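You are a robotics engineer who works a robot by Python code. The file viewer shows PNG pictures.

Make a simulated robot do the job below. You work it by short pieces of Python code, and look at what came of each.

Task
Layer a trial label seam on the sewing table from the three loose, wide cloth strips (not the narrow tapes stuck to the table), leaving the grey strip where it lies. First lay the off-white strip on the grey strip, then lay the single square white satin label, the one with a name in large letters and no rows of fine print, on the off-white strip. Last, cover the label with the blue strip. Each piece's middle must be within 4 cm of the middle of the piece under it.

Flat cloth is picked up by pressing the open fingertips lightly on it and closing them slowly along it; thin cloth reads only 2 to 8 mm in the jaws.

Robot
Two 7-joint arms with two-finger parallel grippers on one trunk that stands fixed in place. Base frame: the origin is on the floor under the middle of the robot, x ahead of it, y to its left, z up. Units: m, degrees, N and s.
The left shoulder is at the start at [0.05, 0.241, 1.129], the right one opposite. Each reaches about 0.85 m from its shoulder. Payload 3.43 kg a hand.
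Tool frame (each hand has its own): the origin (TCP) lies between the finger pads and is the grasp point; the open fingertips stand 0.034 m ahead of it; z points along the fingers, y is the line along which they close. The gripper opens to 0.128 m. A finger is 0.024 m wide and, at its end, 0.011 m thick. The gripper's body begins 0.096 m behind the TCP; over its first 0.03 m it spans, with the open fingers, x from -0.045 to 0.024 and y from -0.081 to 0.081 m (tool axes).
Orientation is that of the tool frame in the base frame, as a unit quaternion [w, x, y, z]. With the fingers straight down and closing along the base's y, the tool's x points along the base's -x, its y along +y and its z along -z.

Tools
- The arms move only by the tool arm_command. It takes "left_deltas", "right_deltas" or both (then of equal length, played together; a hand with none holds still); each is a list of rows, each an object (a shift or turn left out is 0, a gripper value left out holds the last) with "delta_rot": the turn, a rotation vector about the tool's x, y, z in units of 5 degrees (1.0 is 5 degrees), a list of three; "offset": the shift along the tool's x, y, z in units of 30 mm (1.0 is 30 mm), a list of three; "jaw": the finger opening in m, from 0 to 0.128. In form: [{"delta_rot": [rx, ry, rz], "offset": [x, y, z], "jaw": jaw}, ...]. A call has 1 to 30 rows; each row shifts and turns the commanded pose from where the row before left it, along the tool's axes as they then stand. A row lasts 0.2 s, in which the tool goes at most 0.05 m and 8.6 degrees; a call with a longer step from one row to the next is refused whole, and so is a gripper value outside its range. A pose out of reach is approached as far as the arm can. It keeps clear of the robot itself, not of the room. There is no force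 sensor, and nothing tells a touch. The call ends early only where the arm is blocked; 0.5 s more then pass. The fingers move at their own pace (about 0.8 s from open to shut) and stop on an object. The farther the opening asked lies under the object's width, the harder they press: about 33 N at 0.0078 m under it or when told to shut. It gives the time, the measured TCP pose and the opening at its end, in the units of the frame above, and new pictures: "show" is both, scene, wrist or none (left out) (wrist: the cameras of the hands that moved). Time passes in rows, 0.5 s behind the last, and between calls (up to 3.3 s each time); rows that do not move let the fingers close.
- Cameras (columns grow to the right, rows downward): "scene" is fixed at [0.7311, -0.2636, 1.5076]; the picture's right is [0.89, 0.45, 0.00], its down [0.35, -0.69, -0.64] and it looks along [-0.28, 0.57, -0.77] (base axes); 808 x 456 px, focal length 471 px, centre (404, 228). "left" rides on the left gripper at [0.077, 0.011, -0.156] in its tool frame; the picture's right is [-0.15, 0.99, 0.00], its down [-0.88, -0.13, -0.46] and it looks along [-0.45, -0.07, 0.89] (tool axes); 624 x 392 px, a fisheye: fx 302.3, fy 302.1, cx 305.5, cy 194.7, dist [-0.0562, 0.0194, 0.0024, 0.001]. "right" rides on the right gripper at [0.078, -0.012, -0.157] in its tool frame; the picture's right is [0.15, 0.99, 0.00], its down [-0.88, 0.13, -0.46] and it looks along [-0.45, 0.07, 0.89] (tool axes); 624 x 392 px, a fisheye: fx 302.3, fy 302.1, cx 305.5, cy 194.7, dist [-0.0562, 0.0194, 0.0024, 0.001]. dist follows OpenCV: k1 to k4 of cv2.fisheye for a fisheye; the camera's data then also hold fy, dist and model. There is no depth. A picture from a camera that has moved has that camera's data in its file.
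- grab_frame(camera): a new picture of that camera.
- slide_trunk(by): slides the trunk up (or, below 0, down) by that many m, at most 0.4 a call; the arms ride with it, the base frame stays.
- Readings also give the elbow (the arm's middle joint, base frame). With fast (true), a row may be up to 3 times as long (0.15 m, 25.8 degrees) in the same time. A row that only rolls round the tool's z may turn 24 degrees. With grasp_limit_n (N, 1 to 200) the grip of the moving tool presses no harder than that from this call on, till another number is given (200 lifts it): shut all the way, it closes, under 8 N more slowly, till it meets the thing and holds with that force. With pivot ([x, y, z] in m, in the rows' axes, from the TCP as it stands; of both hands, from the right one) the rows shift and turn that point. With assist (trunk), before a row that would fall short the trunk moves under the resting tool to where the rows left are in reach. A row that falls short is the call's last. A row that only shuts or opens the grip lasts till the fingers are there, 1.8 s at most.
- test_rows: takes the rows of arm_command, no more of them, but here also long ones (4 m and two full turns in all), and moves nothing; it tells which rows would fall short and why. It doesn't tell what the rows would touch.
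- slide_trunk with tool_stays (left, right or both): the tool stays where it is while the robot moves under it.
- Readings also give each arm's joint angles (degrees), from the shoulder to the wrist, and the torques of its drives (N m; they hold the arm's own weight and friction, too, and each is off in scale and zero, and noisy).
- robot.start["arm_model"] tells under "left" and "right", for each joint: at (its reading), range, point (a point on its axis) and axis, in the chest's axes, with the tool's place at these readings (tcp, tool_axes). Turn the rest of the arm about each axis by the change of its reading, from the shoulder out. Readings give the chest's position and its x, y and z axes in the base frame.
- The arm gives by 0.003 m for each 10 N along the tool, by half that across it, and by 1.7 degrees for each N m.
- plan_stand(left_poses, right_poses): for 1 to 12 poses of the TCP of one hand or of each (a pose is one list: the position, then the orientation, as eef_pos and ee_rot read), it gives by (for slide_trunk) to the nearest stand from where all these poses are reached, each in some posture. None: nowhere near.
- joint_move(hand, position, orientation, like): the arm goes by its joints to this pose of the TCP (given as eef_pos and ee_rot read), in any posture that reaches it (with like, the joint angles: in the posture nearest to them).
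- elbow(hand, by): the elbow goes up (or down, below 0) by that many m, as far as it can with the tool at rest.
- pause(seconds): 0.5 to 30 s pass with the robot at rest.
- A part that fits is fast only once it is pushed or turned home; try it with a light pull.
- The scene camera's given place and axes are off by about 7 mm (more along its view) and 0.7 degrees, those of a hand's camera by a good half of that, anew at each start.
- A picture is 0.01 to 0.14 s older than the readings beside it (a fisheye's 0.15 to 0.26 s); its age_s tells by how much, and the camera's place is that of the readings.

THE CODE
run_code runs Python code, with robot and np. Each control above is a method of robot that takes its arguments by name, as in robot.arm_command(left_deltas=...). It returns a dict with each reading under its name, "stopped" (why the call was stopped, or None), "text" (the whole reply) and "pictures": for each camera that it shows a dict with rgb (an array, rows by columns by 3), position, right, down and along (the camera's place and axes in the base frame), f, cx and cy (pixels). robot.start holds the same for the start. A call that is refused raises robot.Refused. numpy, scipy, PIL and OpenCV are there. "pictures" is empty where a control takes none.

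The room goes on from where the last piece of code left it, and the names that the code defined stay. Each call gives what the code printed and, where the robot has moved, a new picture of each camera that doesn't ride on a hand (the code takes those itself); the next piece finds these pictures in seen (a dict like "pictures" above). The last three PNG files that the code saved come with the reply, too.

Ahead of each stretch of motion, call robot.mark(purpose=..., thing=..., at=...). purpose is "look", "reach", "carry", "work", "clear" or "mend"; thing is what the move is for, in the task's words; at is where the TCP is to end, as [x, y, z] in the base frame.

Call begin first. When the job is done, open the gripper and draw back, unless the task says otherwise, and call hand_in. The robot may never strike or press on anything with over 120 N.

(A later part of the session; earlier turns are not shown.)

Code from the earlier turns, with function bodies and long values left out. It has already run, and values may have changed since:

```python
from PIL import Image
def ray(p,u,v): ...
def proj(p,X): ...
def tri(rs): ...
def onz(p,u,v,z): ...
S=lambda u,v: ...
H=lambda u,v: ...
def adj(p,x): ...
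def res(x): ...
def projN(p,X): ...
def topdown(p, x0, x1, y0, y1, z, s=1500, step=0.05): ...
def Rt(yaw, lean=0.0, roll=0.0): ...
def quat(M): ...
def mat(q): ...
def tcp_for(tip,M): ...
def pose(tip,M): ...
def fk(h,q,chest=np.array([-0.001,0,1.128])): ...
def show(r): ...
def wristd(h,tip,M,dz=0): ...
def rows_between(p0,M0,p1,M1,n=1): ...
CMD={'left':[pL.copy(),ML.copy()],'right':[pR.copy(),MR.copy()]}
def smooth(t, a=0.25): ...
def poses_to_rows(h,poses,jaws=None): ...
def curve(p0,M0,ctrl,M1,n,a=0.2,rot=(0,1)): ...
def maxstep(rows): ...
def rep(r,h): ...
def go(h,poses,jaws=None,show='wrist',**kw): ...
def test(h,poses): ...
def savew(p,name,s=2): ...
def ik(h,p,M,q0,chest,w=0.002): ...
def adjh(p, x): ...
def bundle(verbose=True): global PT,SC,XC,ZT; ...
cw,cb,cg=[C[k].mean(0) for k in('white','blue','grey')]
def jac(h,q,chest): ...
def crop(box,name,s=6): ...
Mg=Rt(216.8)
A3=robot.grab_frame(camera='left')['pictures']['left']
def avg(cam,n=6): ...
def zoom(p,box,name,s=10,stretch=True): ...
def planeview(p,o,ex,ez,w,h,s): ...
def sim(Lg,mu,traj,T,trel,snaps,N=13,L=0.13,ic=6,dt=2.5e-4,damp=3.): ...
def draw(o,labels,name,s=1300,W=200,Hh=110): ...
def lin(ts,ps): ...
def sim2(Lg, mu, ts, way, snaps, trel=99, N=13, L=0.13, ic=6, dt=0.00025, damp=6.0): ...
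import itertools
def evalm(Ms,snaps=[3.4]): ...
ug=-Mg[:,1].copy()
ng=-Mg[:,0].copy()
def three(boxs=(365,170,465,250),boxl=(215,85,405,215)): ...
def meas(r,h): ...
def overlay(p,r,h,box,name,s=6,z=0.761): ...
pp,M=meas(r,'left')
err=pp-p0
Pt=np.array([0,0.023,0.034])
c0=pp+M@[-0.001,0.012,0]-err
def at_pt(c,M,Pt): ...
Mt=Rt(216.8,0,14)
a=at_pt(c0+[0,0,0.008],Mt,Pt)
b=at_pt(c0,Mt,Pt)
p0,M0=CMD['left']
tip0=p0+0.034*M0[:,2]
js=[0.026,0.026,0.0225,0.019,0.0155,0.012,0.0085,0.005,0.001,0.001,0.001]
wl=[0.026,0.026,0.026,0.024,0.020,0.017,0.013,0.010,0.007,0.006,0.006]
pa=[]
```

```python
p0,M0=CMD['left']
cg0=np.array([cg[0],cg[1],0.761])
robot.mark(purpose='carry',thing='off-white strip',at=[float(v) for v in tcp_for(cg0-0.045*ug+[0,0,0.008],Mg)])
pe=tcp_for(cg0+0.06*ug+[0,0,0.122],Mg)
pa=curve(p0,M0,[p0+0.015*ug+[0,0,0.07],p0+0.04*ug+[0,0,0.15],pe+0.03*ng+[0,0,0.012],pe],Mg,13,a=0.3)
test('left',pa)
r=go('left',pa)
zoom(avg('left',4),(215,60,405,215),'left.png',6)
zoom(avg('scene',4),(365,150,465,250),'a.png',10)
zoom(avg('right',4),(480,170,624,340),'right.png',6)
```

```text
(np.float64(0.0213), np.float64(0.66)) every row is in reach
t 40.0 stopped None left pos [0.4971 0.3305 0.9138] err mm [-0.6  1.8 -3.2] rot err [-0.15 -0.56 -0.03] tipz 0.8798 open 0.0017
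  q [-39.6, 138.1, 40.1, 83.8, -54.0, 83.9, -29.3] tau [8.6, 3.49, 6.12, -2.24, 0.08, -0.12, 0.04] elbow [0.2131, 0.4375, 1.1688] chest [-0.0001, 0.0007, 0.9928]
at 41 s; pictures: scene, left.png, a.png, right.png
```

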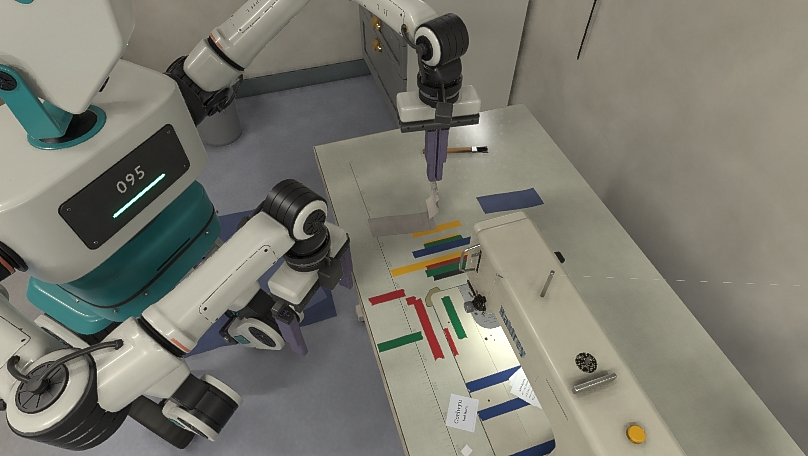

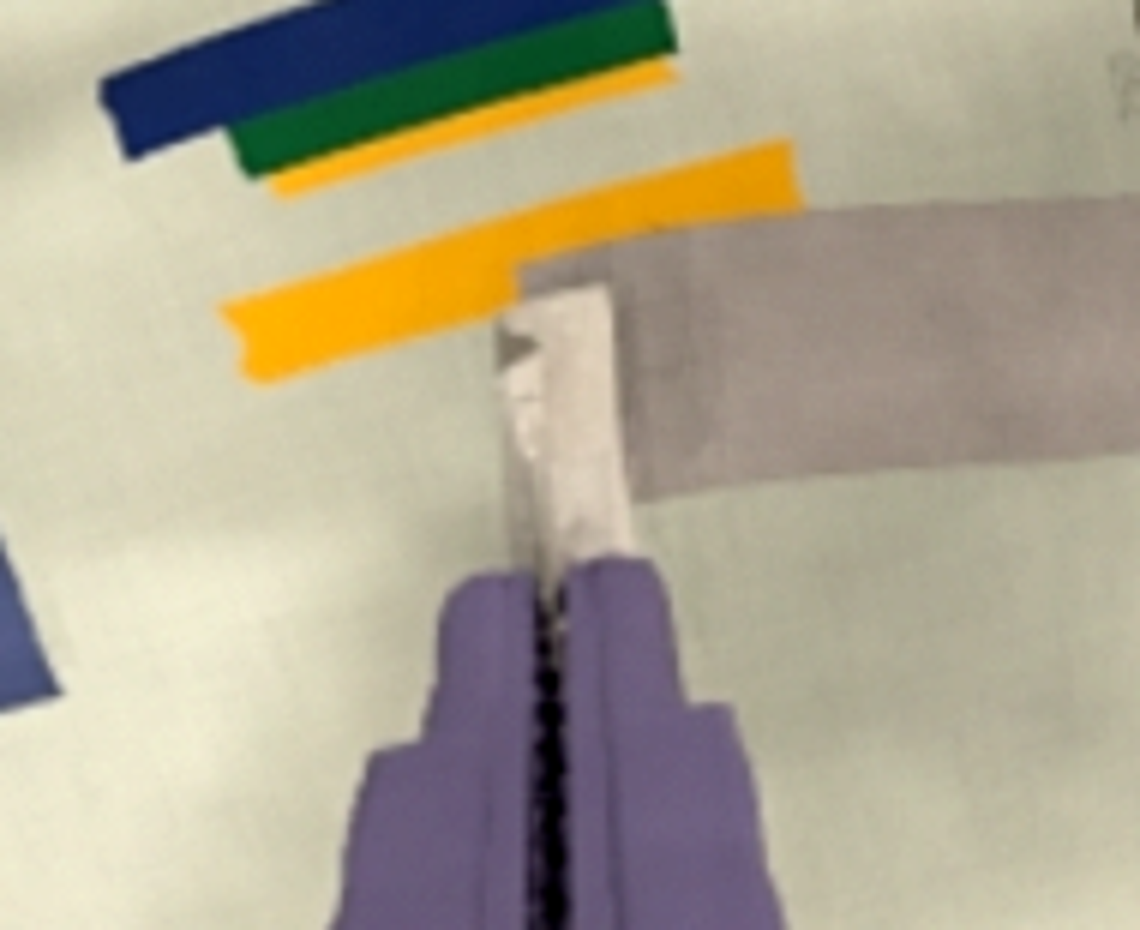

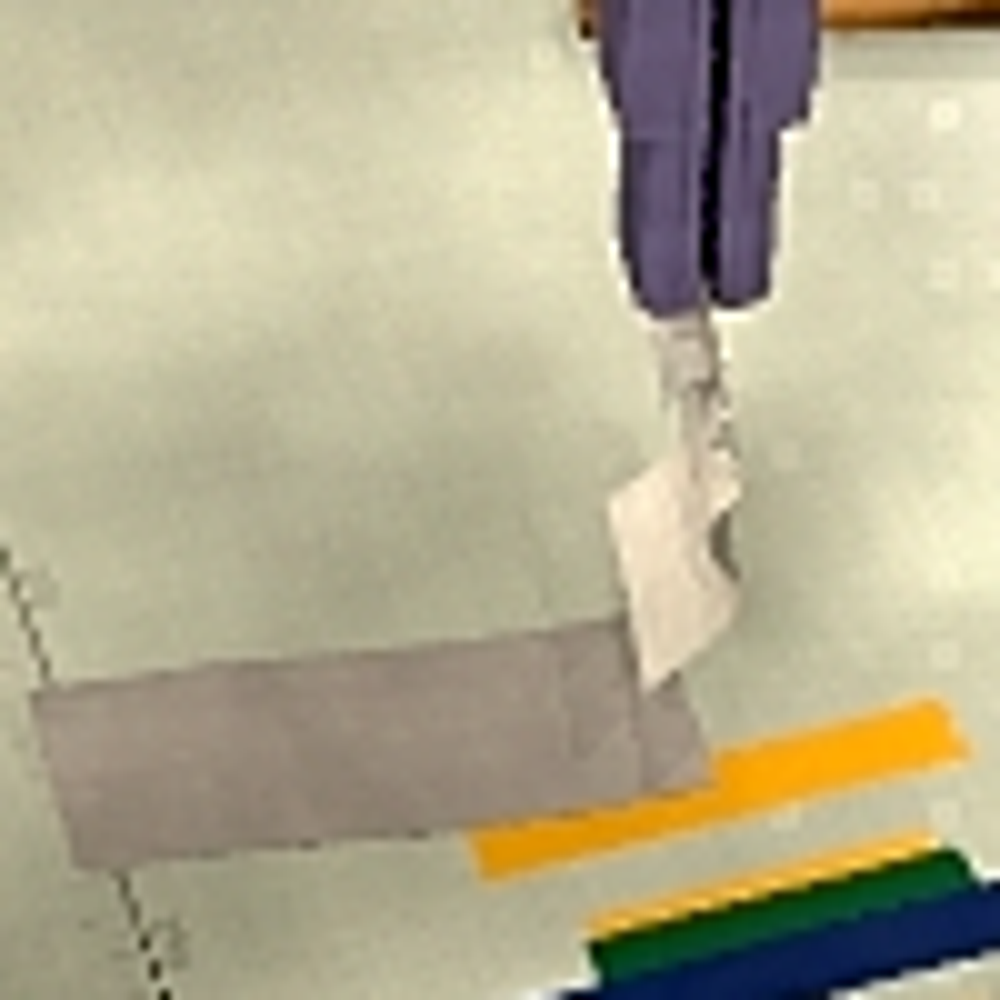

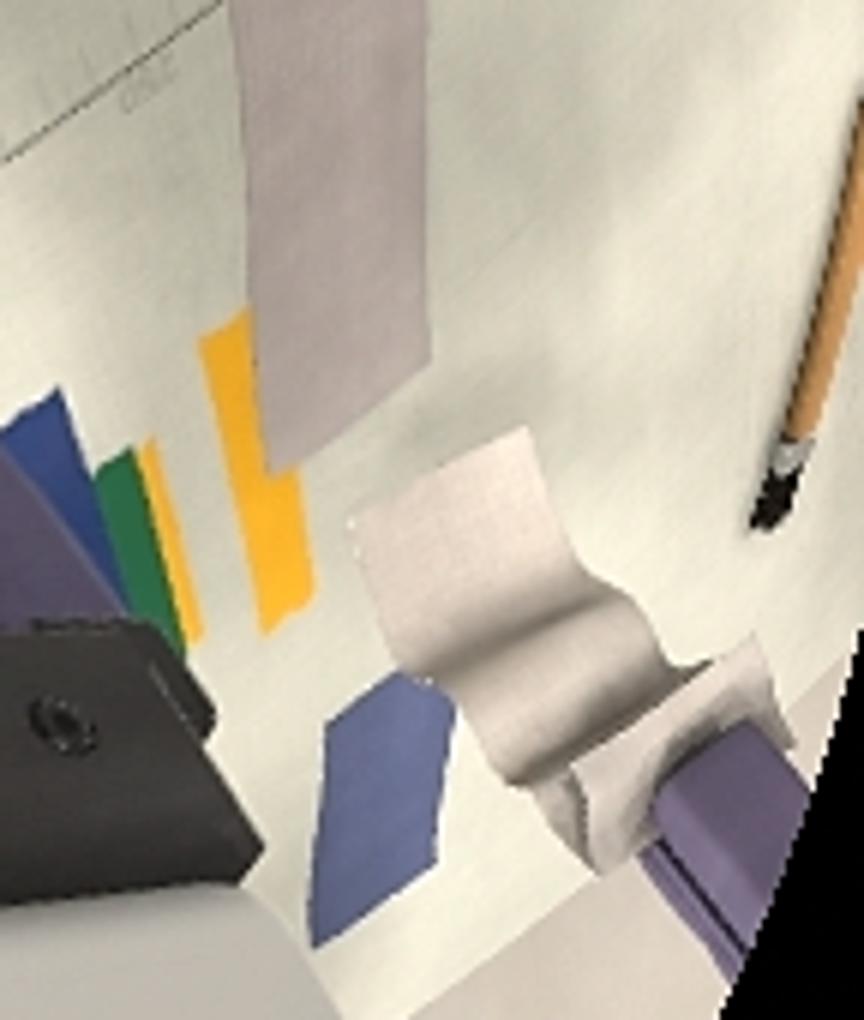

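```python
Q={c:adjh(avg(c,6),XC[c]) for c in('scene','left','right')}
pp,M=meas(r,'left');tip=pp+0.034*M[:,2]
def loc(X): d=X-tip;return np.array([d@ug,d@ng,d[2]]).round(4)
for n,f in dict(front=dict(scene=(365+64.5-.5,150+69-.5),right=(480+350/6-.5,170+520/6-.5),left=(215+610/6-.5,60+285/6-.5)),back=dict(scene=(365+61-.5,150+49.5-.5),right=(480+525/6-.5,170+428/6-.5)),knee=dict(scene=(365+74-.5,150+59.5-.5),right=(480+405/6-.5,170+665/6-.5)),stub=dict(scene=(365+66.5-.5,150+39.5-.5),right=(480+570/6-.5,170+770/6-.5))).items():
    X,e=tri([ray(Q[c],*uv) for c,uv in f.items()]);print(n,loc(X),np.round(e,4))
o=tip-0.024*ng-[0,0,0.11]
ims=[planeview(Q[c],o,ug,np.array([0,0,1.]),0.08,0.14,6000) for c in('scene','right','left')]
Image.fromarray(np.hstack(ims)).save('a.png')
```

```text
front [-0.0109 -0.0254 -0.0917] [0.0005 0.0008 0.0005]
back [-0.0079  0.0228 -0.0877] [0.0002 0.0002]
knee [ 0.0069 -0.0265 -0.0658] [0.0002 0.0002]
stub [-0.0083 -0.0189 -0.0171] [0.0011 0.0011]
at 41 s; pictures: a.png
```

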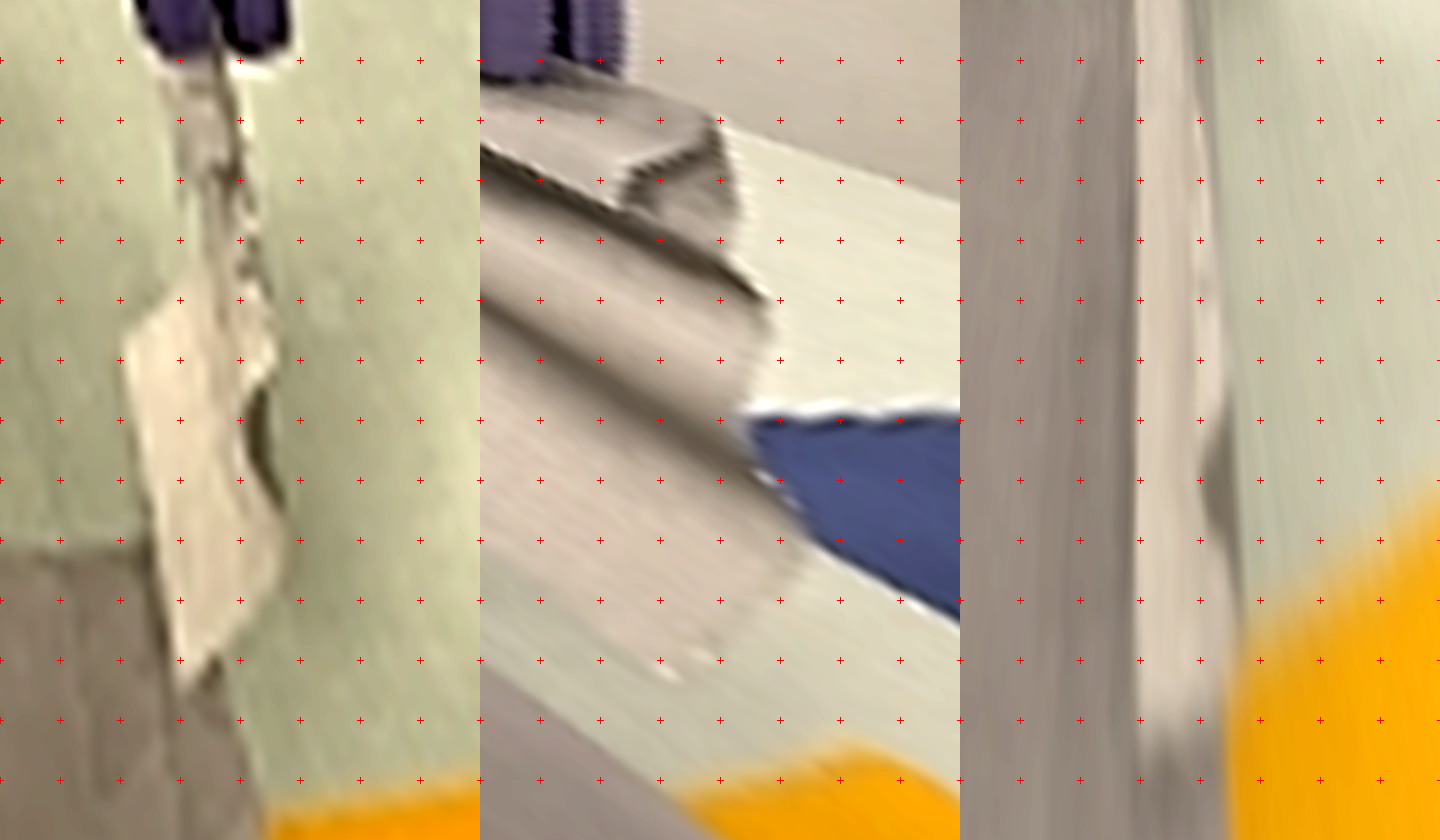

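```python
q=adjh(A3,XC['left'])
G=np.array([onz(q,*H(*uv),0.7605) for uv in((460,262),(762,218),(777,322),(493,361))]);e=np.roll(G,-1,0)-G
print(G.mean(0),np.linalg.norm(e,axis=1),np.degrees(np.arctan2(e[:,1],e[:,0])))
cg0=G.mean(0);cg0[2]=0.761
def sim3(Lg,mu,ts,way,snaps,shape,dt=2.5e-4,damp=8.):
    B=len(Lg);N=len(shape);e0=np.diff(shape,axis=0);l=np.linalg.norm(e0,axis=1);kb=(9.81*Lg**3/0.01**2)[:,None];ts=np.array(ts)
    th0=np.diff(np.unwrap(np.arctan2(e0[:,1],e0[:,0])))*1.25
    def tr(t):
        k=min(np.searchsorted(ts,t,'right')-1,len(ts)-2);f=min((t-ts[k])/(ts[k+1]-ts[k]),1);return way[:,k]*(1-f)+way[:,k+1]*f
    x=shape[None]+tr(0)[:,None,:2];v=np.zeros_like(x);out=[];off=shape[:2];sn=[int(s/dt) for s in snaps]
    for it in range(max(sn)+1):
        t=it*dt
        e=x[:,1:]-x[:,:-1];n=np.sqrt((e*e).sum(-1));u=e/n[...,None];nn=np.stack([-u[...,1],u[...,0]],-1);dv=v[:,1:]-v[:,:-1]
        fe=(2e6*(n-l)+300*(dv*u).sum(-1))[...,None]*u
        th=np.arctan2(u[:,:-1,0]*u[:,1:,1]-u[:,:-1,1]*u[:,1:,0],(u[:,:-1]*u[:,1:]).sum(-1))-th0
        w=(dv*nn).sum(-1)/n;m=kb*(th+0.005*(w[:,1:]-w[:,:-1]));tq=np.zeros((B,N-1));tq[:,1:]+=m;tq[:,:-1]-=m
        fe=fe+(tq/n)[...,None]*nn;f=np.zeros_like(x);f[:,:-1]+=fe;f[:,1:]-=fe;f[...,1]-=9.81
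        v+=dt*(f-damp*v);jn=np.maximum(0,-(v[...,1]+x[...,1]/dt));v[...,1]+=jn
        v[...,0]-=np.clip(v[...,0],-mu[:,None]*jn,mu[:,None]*jn);x+=dt*v
        p=tr(t);c,s=np.cos(p[:,2:]),np.sin(p[:,2:])
        x[:,:2,0]=p[:,:1]+c*off[:,0]-s*off[:,1];x[:,:2,1]=p[:,1:2]+s*off[:,0]+c*off[:,1];v[:,:2]=0
        if it in sn: out.append(x.copy())
    return np.array(out)
shape=np.array([[0,.009],[0,0],[.001,-.01],[.003,-.02],[.003,-.03],[.005,-.04],[.001,-.049],[.004,-.058],[.007,-.066],[.003,-.075],[-.003,-.083],[-.010,-.090]])
par=list(itertools.product([0.009,0.013,0.018],[0.3,0.7]));lab=['%.3f %.1f'%a for a in par]
for name,tl,R0 in(('a.png',0,0.087),('b.png',0.5,0.087)):
    w=[[.076,.11,0],[.078,.092,0]]+[[.068-(R0+0.008*a/86)*np.sin(np.radians(a)),(R0+0.008*a/86)*np.cos(np.radians(a)),tl*np.sin(np.radians(min(max(a,0)*2,150)))] for a in np.linspace(-3,86,12)]
    ts=np.r_[0,0.5+0.2*np.arange(13)]
    o=sim3(np.array([p[0] for p in par]),np.array([p[1] for p in par]),ts,np.array([w]*len(par)),[0.5,1.1,1.5,1.9,2.4,3.0],shape)
    draw(o,lab,name,s=1100,Hh=130);print(o[-1,:,-1,0].round(3))
```

```text
[0.44857073 0.29224316 0.7605    ] [0.1271808  0.04697689 0.12648752 0.0473199 ] [-143.09496942  130.97156466   37.03630016  -48.21555865]
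[0.053 0.06  0.052 0.058 0.065 0.056]
[0.053 0.06  0.052 0.059 0.065 0.058]
at 41 s; pictures: a.png, b.png
```

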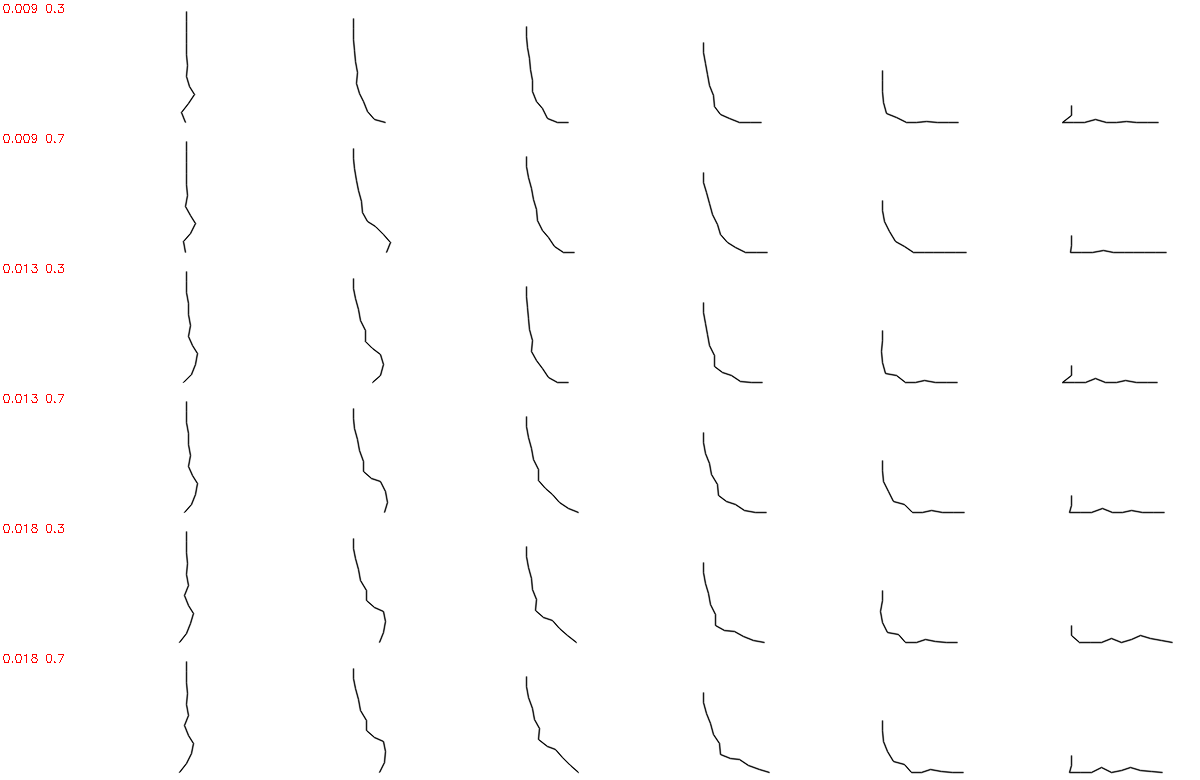

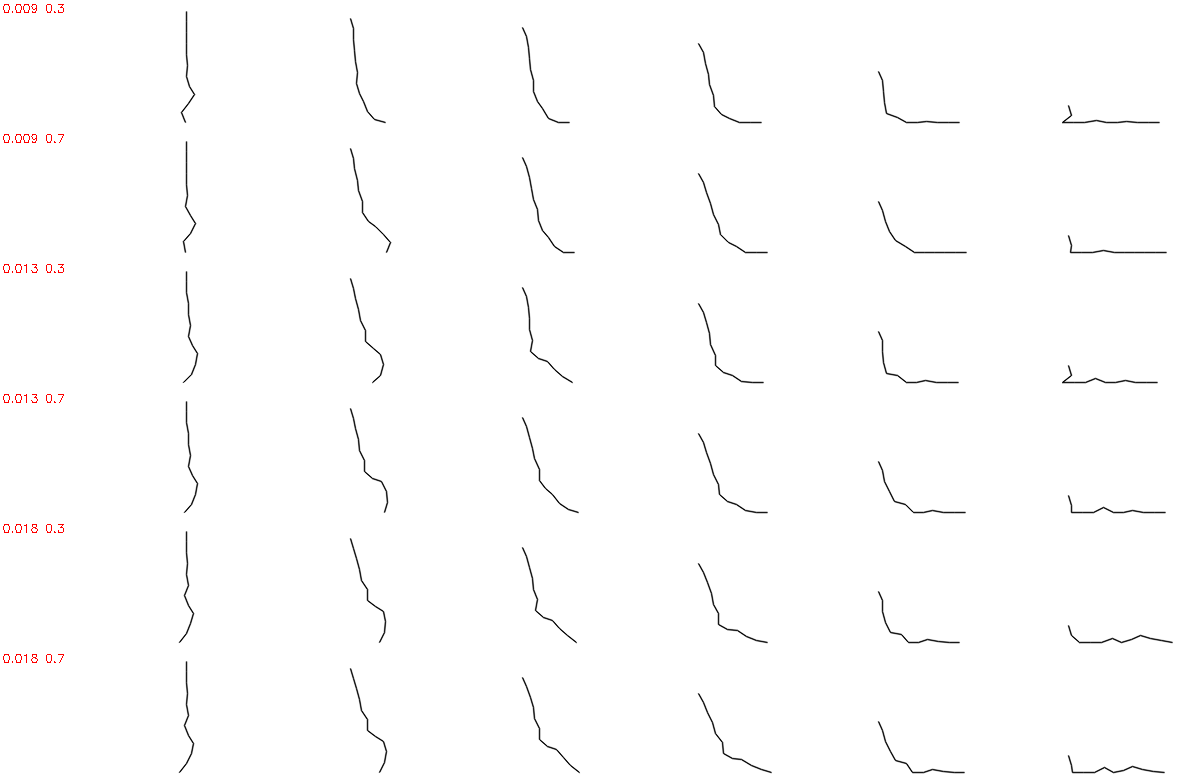

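```python
from scipy.interpolate import CubicSpline
def spline(pts,n,a=0.2):
    pts=np.array(pts,float);s=np.r_[0,np.cumsum(np.linalg.norm(np.diff(pts[:,:3],axis=0),axis=1))];s/=s[-1]
    return CubicSpline(s,pts,bc_type='natural')(smooth(np.arange(1,n+1)/n,a))
p0,M0=CMD['left'];err=pp-p0;print(err)
def W(u,h,n=0.0): return cg0+u*ug+n*ng+[0,0,h]-err*[0.5,1,1]
tip0=p0+0.034*M0[:,2]
pts_=[tip0,W(.080,.108),W(.088,.094),W(.080,.087),W(.060,.083),W(.040,.073),W(.022,.057)]
pa=[(tcp_for(t,Mg),Mg) for t in spline(pts_,13)]
test('left',pa)
r=go('left',pa)
def three(boxs=(360,160,460,250),boxl=(195,60,415,215),boxr=(490,135,624,305)):
    zoom(avg('left',4),boxl,'left.png',5)
    zoom(avg('scene',4),boxs,'a.png',10)
    zoom(avg('right',4),boxr,'right.png',6)
three()
```

```text
[-0.00057582  0.00182405 -0.0032    ]
(np.float64(0.0125), np.float64(0.0)) every row is in reach
t 43.5 stopped None left pos [0.468  0.3056 0.8528] err mm [ 1.5  2.  -2.4] rot err [-0.26 -0.26 -0.03] tipz 0.8188 open 0.0017
  q [-40.9, 135.2, 38.0, 97.5, -58.3, 74.8, -20.4] tau [7.67, 3.31, 6.43, -2.11, 0.13, -0.03, -0.06] elbow [0.2119, 0.4487, 1.1533] chest [-0.0002, 0.0008, 0.9931]
at 44 s; pictures: scene, left.png, a.png, right.png
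```

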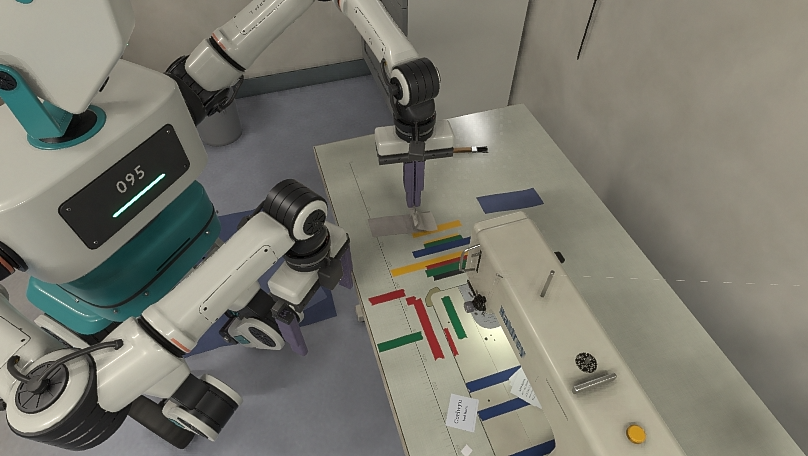

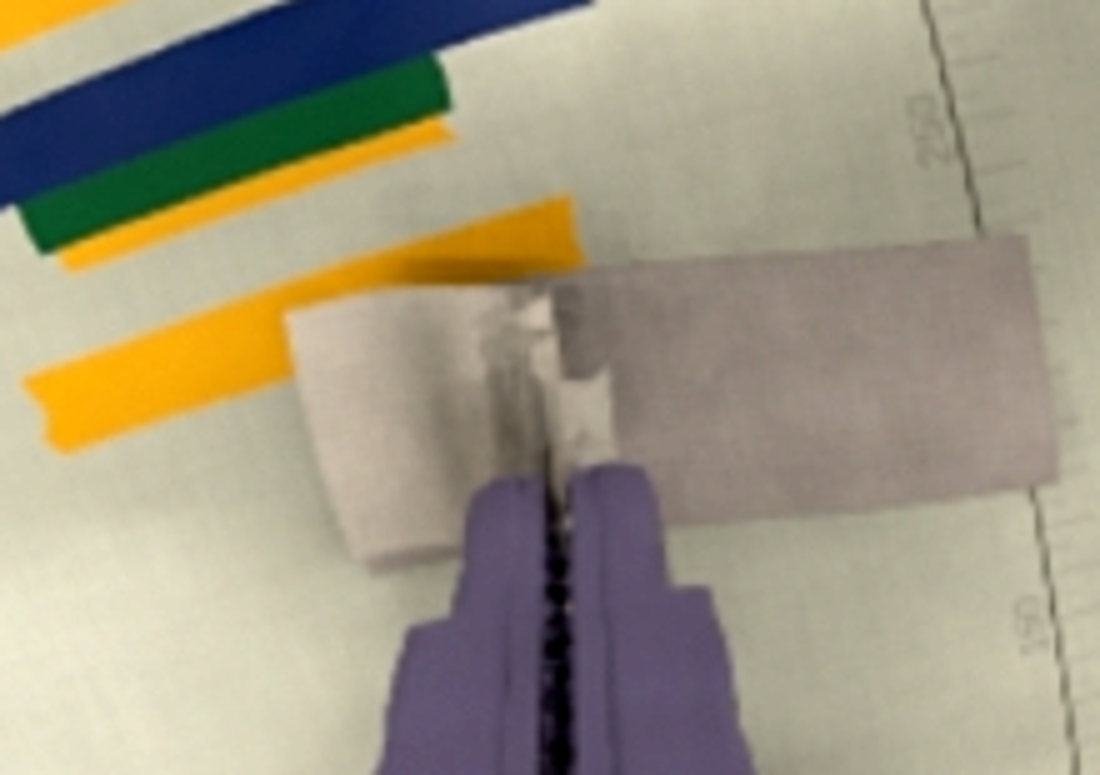

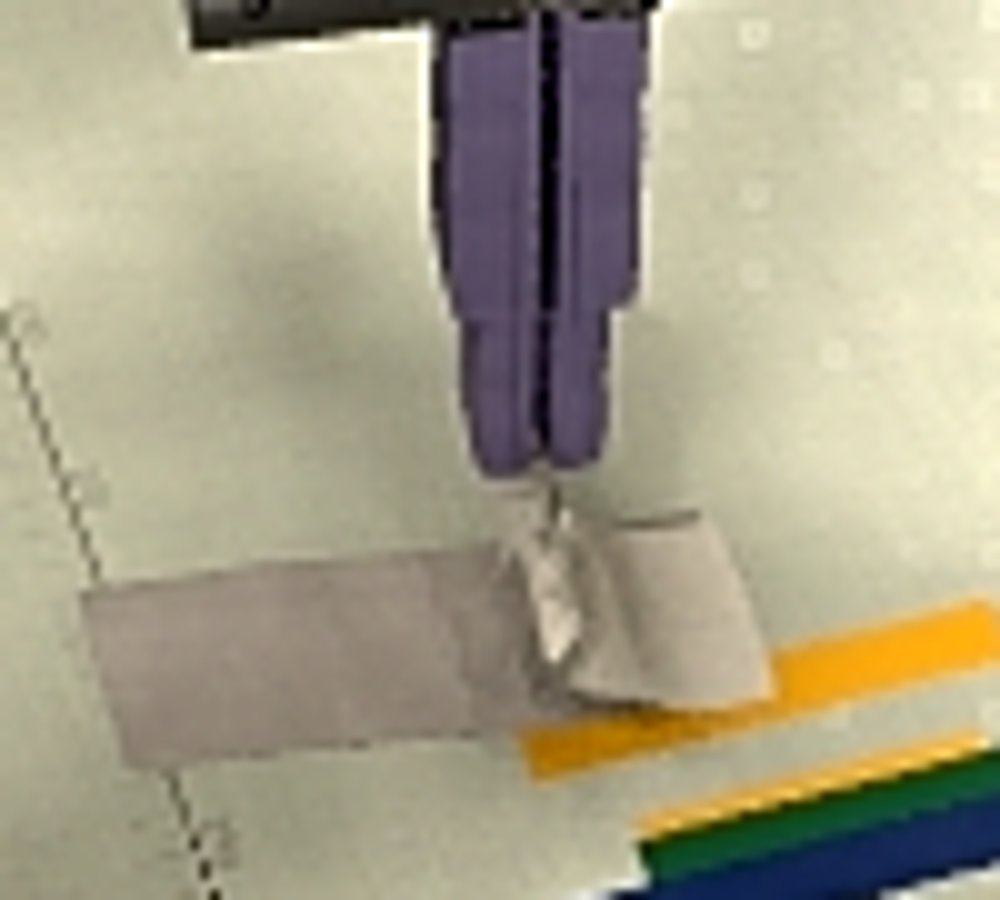

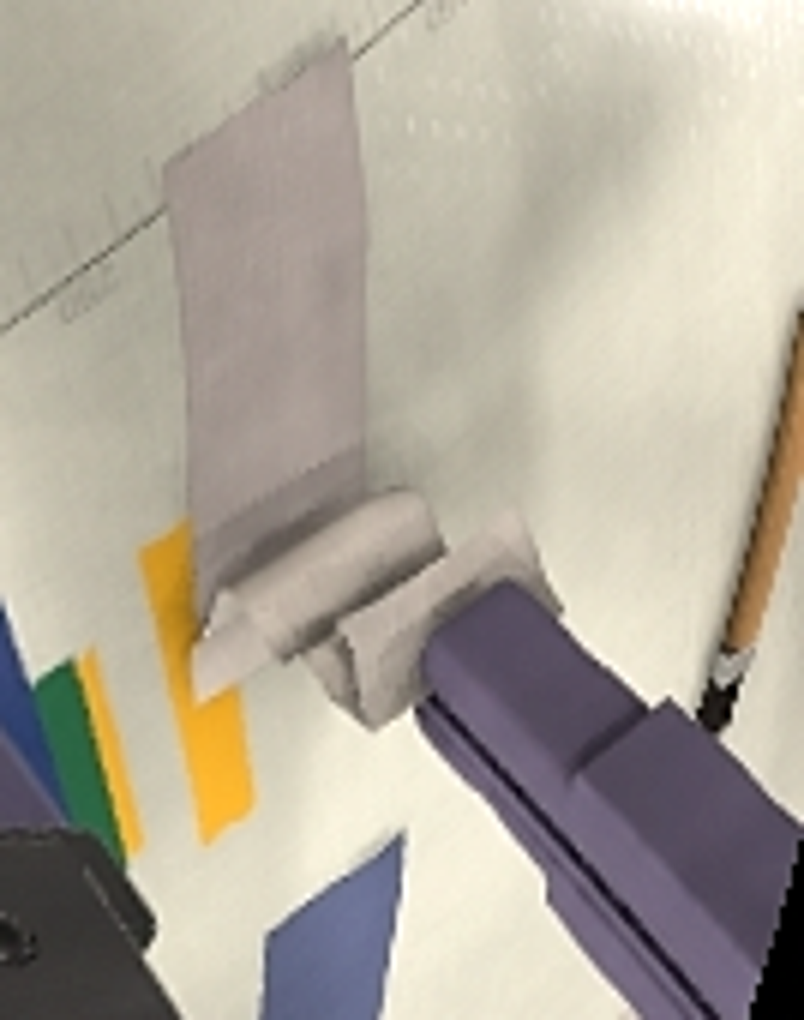

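```python
p0,M0=CMD['left'];pp,M=meas(r,'left');err=pp-p0;tip0=p0+0.034*M0[:,2]
pts_=[np.r_[tip0,0],np.r_[W(.002,.040),-10],np.r_[W(-.016,.023),-22],np.r_[W(-.026,.012),-24],np.r_[W(-.030,.0075),-12]]
pa=[(tcp_for(t[:3],Rt(216.8,0,t[3])),Rt(216.8,0,t[3])) for t in spline(pts_,10,a=0.25)]
pa+=[(tcp_for(W(-.031,.006),Rt(216.8,0,-6)),Rt(216.8,0,-6)),(tcp_for(W(-.0315,.0055),Rt(216.8,0,-2)),Rt(216.8,0,-2))]
test('left',pa)
r=go('left',pa)
three(boxl=(175,80,395,235))
```

```text
(np.float64(0.0094), np.float64(9.49)) every row is in reach
Traceback (most recent call last):
  File "code35", line 6, in <module>
    r=go('left',pa)
  File "code6", line 32, in go
    r=robot.arm_command(**{h+'_deltas':rows},show=show,**kw)
Refused: row 9 steps farther than a row can; nothing moved
at 44 s; pictures: scene
```

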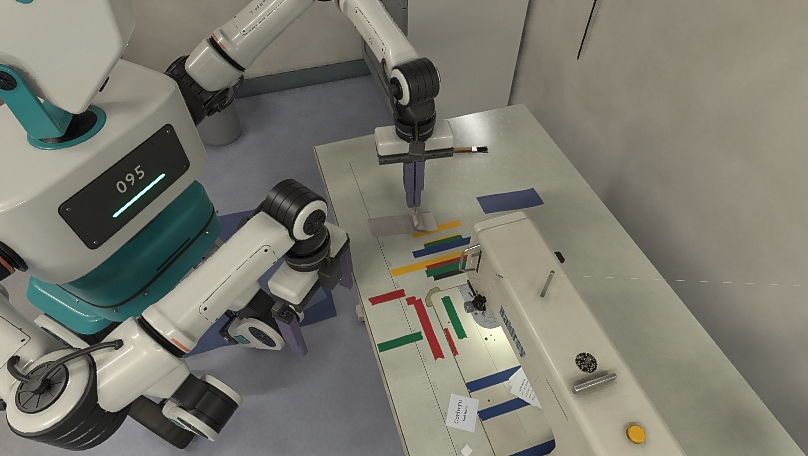

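```python
way=[(.020,.0555,-1),(.014,.050,-4),(.007,.044,-8),(0,.038,-12),(-.007,.031,-16),(-.014,.025,-20),(-.020,.018,-23),(-.025,.013,-23),(-.028,.010,-19),(-.030,.0075,-13),(-.031,.006,-7),(-.0315,.0055,-3)]
pa=[(tcp_for(W(u_,h_),Rt(216.8,0,t)),Rt(216.8,0,t)) for u_,h_,t in way]
test('left',pa)
r=go('left',pa)
three(boxl=(175,80,395,235))
```

```text
(np.float64(0.0089), np.float64(6.0)) every row is in reach
t 46.5 stopped None left pos [0.4258 0.2731 0.8007] err mm [ 1.8  0.7 -2.2] rot err [-0.26 -0.1  -0.18] tipz 0.7667 open 0.0017
  q [-42.8, 134.3, 35.5, 108.6, -60.5, 66.8, -12.7] tau [7.62, 2.98, 6.38, -1.7, 0.1, 0.04, -0.03] elbow [0.2123, 0.4555, 1.1435] chest [-0.0001, 0.0008, 0.9933]
at 46 s; pictures: scene, left.png, a.png, right.png
```

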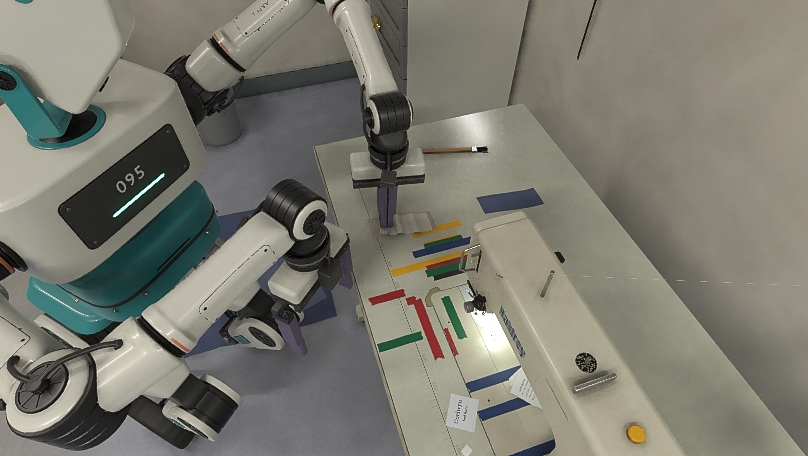

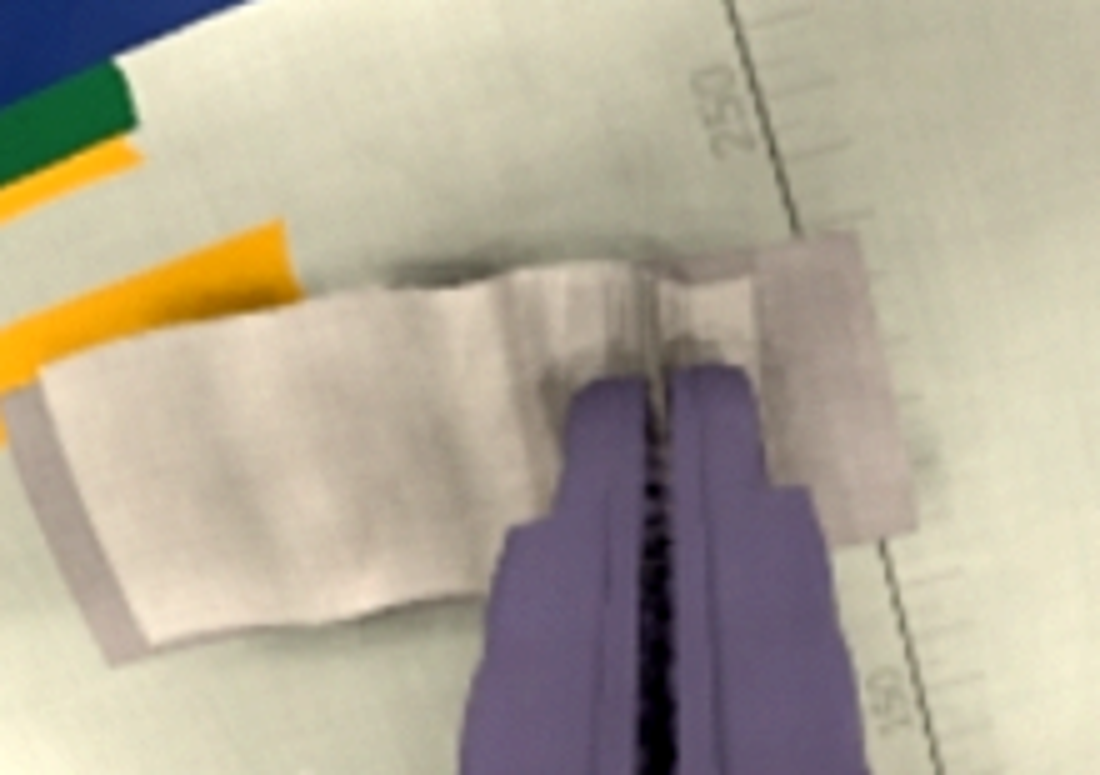

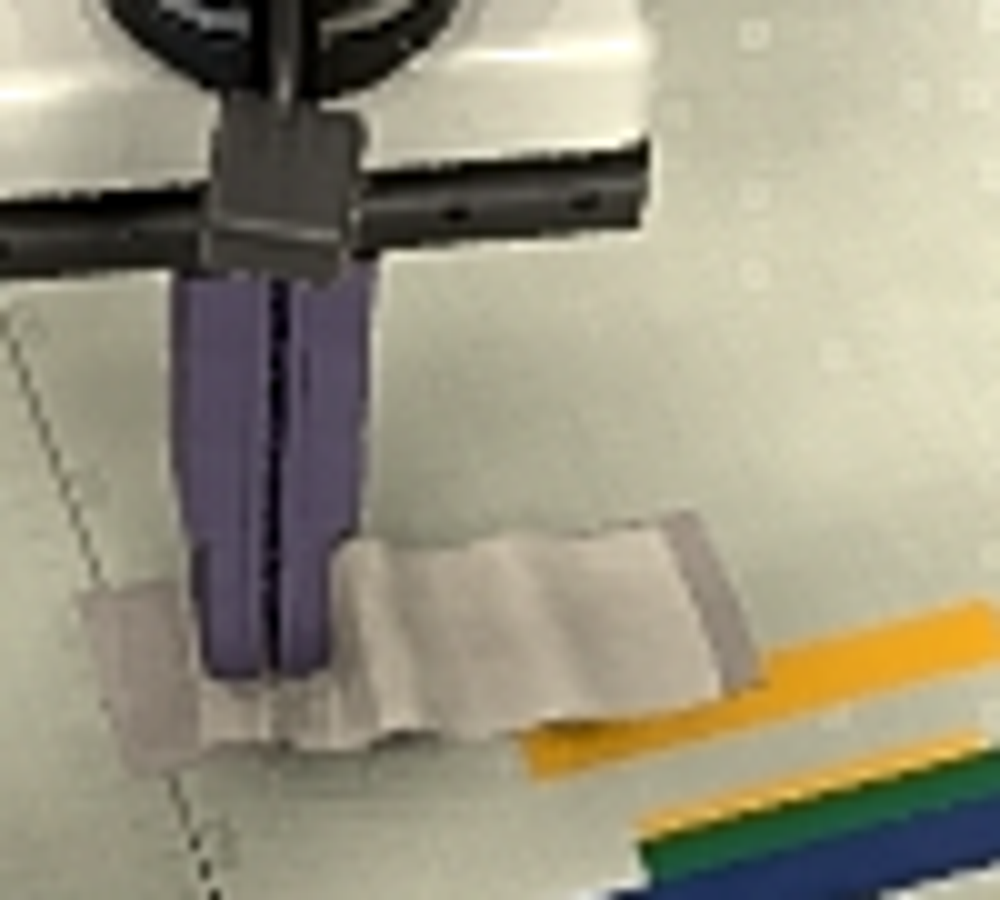

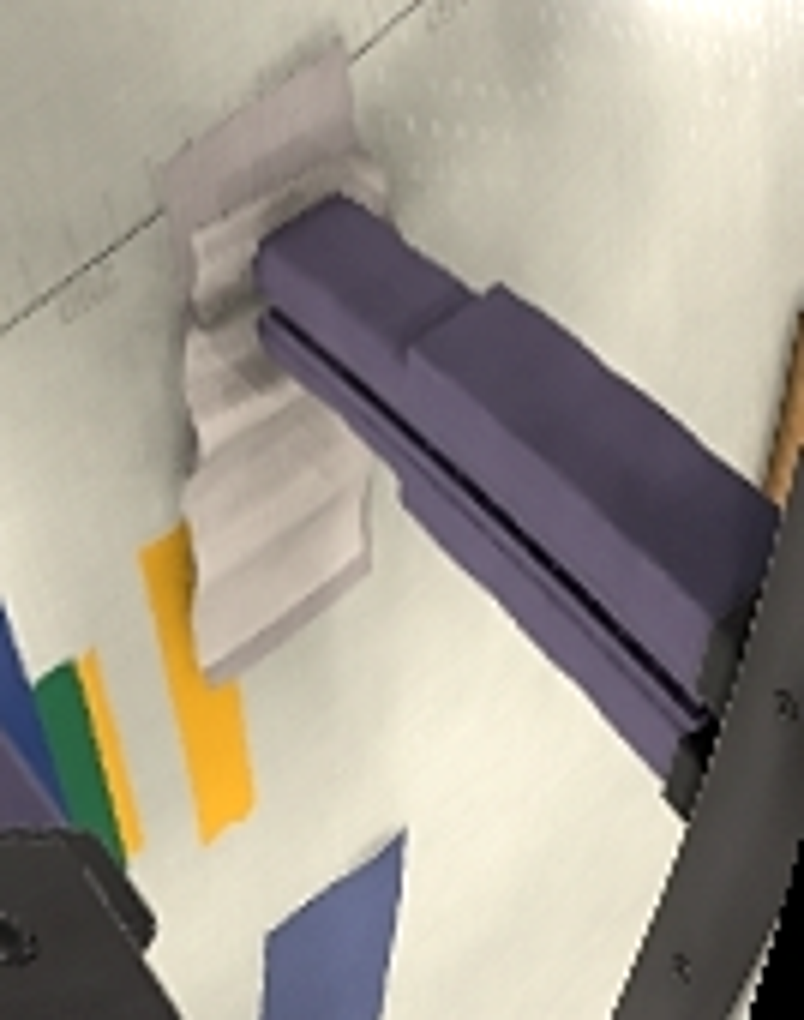

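```python
p0,M0=CMD['left'];pp,M=meas(r,'left');err=pp-p0
pe=tcp_for(W(-.036,.045),Mg)
robot.mark(purpose='clear',thing='off-white strip',at=[float(v) for v in pe])
way=[(-.032,.0035),(-.033,.003),(-.035,.003),(-.036,.003),(-.036,.003)]
pa=[(tcp_for(W(u_,h_),Mg),Mg) for u_,h_ in way]
pa+=curve(pa[-1][0],Mg,[pe],Mg,4,a=0.4)
r=go('left',pa,jaws=[0.001,0.010,0.020,0.028,0.028]+[None]*4,grasp_limit_n=200)
three(boxl=(175,80,395,235))
```

```text
t 48.6 stopped None left pos [0.4189 0.2707 0.8385] err mm [ 0.1  0.7 -3.7] rot err [-0.31 -0.36 -0.14] tipz 0.8045 open 0.0276
  q [-36.2, 134.5, 36.0, 111.2, -59.6, 70.0, -10.4] tau [7.5, 3.61, 6.24, -2.14, 0.18, 0.07, -0.07] elbow [0.1961, 0.4531, 1.1673] chest [-0.0002, 0.0008, 0.9933]
at 49 s; pictures: scene, left.png, a.png, right.png
```

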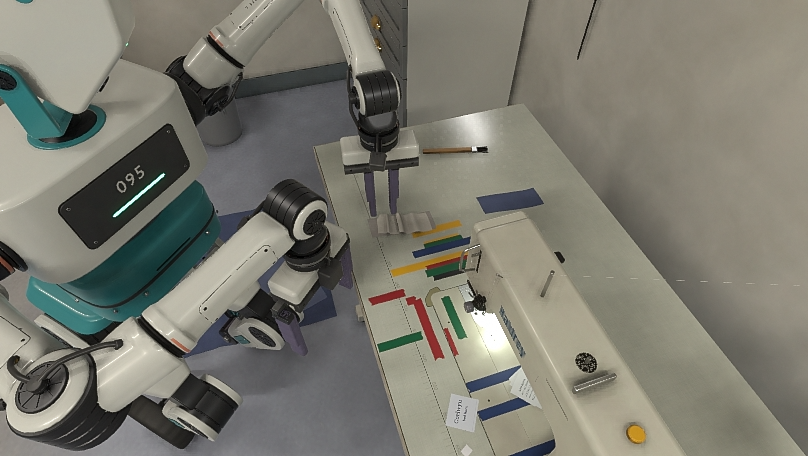

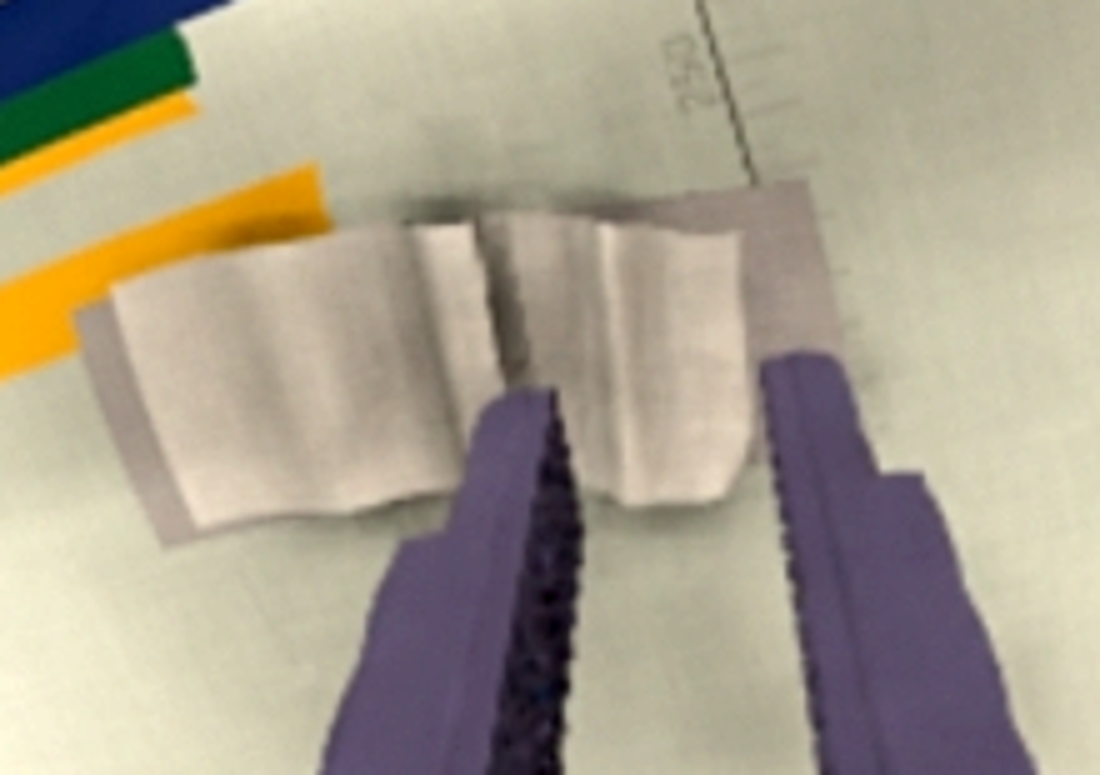

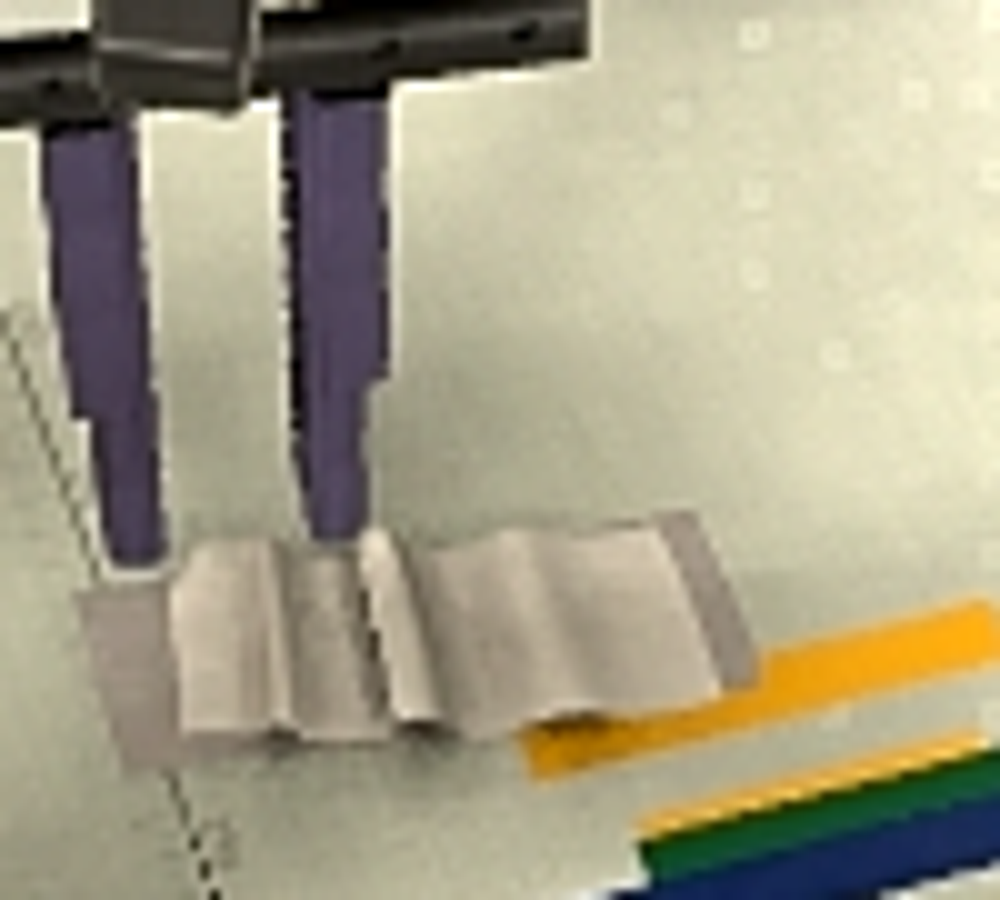

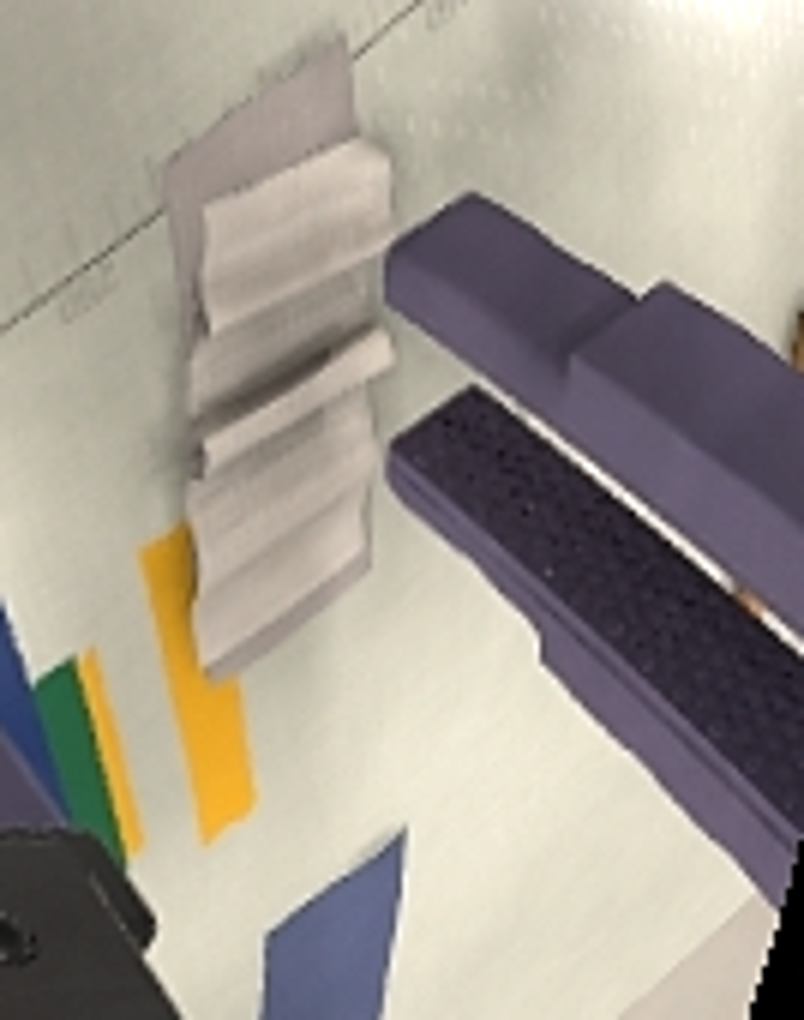

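```python
q=adjh(avg('left',4),XC['left']);box=np.array((175,80))
def uvn(X): d=X-cg0;return np.array([d@ug,d@ng]).round(4)
for n,uv,z in(('far f',(110,288),.762),('far b',(198,527),.762),('near f',(740,232),.764),('near b',(735,490),.764),('ridge1',(485,300),.77),('ridge2',(618,350),.767),('hump',(310,370),.765),('g far f',(73,312),.7605),('g far b',(165,547),.7605),('g near f',(808,180),.7605)):
    print(n,uvn(onz(q,*((np.array(uv)+.5)/5-.5+box),z)))
```

```text
far f [ 0.0554 -0.0269]
far b [0.0515 0.0194]
near f [-0.0509 -0.0182]
near b [-0.0441  0.0262]
ridge1 [-0.0097 -0.0149]
ridge2 [-0.0288 -0.0023]
hump [ 0.0226 -0.0067]
g far f [ 0.0643 -0.0238]
g far b [0.0597 0.0229]
g near f [-0.063  -0.0244]
at 49 s; pictures: none, as the robot has not moved
```

```python
p0,M0=CMD['left'];err=np.array([0.001,0.0007,0])
w0,w1=0.072,0.096
uc0=0.0025;uc1=uc0-0.004
Ms_=Rt(216.8+1)
pd=tcp_for(W(uc0,-0.0002,0.001),Ms_);pd2=tcp_for(W(uc1,-0.0002,0.0005),Ms_)
robot.mark(purpose='work',thing='off-white strip',at=[float(v) for v in pd2])
pa=curve(p0,M0,[pd+[0,0,0.045],pd+[0,0,0.035],pd+[0,0,0.006]],Ms_,7,a=0.3)+[(pd+[0,0,0.002],Ms_),(pd,Ms_)]
js=[w0]+[None]*8
for f in(0.0,.17,.34,.5,.67,.84,1,1): pa.append((pd+(pd2-pd)*f,Ms_));js.append(w0+(w1-w0)*f)
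js[9]=None;js[-1]=None
r=go('left',pa,jaws=js)
three(boxl=(175,80,445,235))
```

```text
t 52.3 stopped None left pos [0.4489 0.2926 0.7955] err mm [2.3 1.6 0.7] rot err [-0.46 -0.41 -0.11] tipz 0.7615 open 0.0955
  q [-43.5, 135.2, 33.6, 105.1, -62.3, 64.9, -14.1] tau [5.97, 2.8, 4.32, -0.63, 0.44, -0.08, -0.01] elbow [0.2177, 0.4519, 1.1456] chest [-0.0005, 0.0007, 0.9933]
at 52 s; pictures: scene, left.png, a.png, right.png
```

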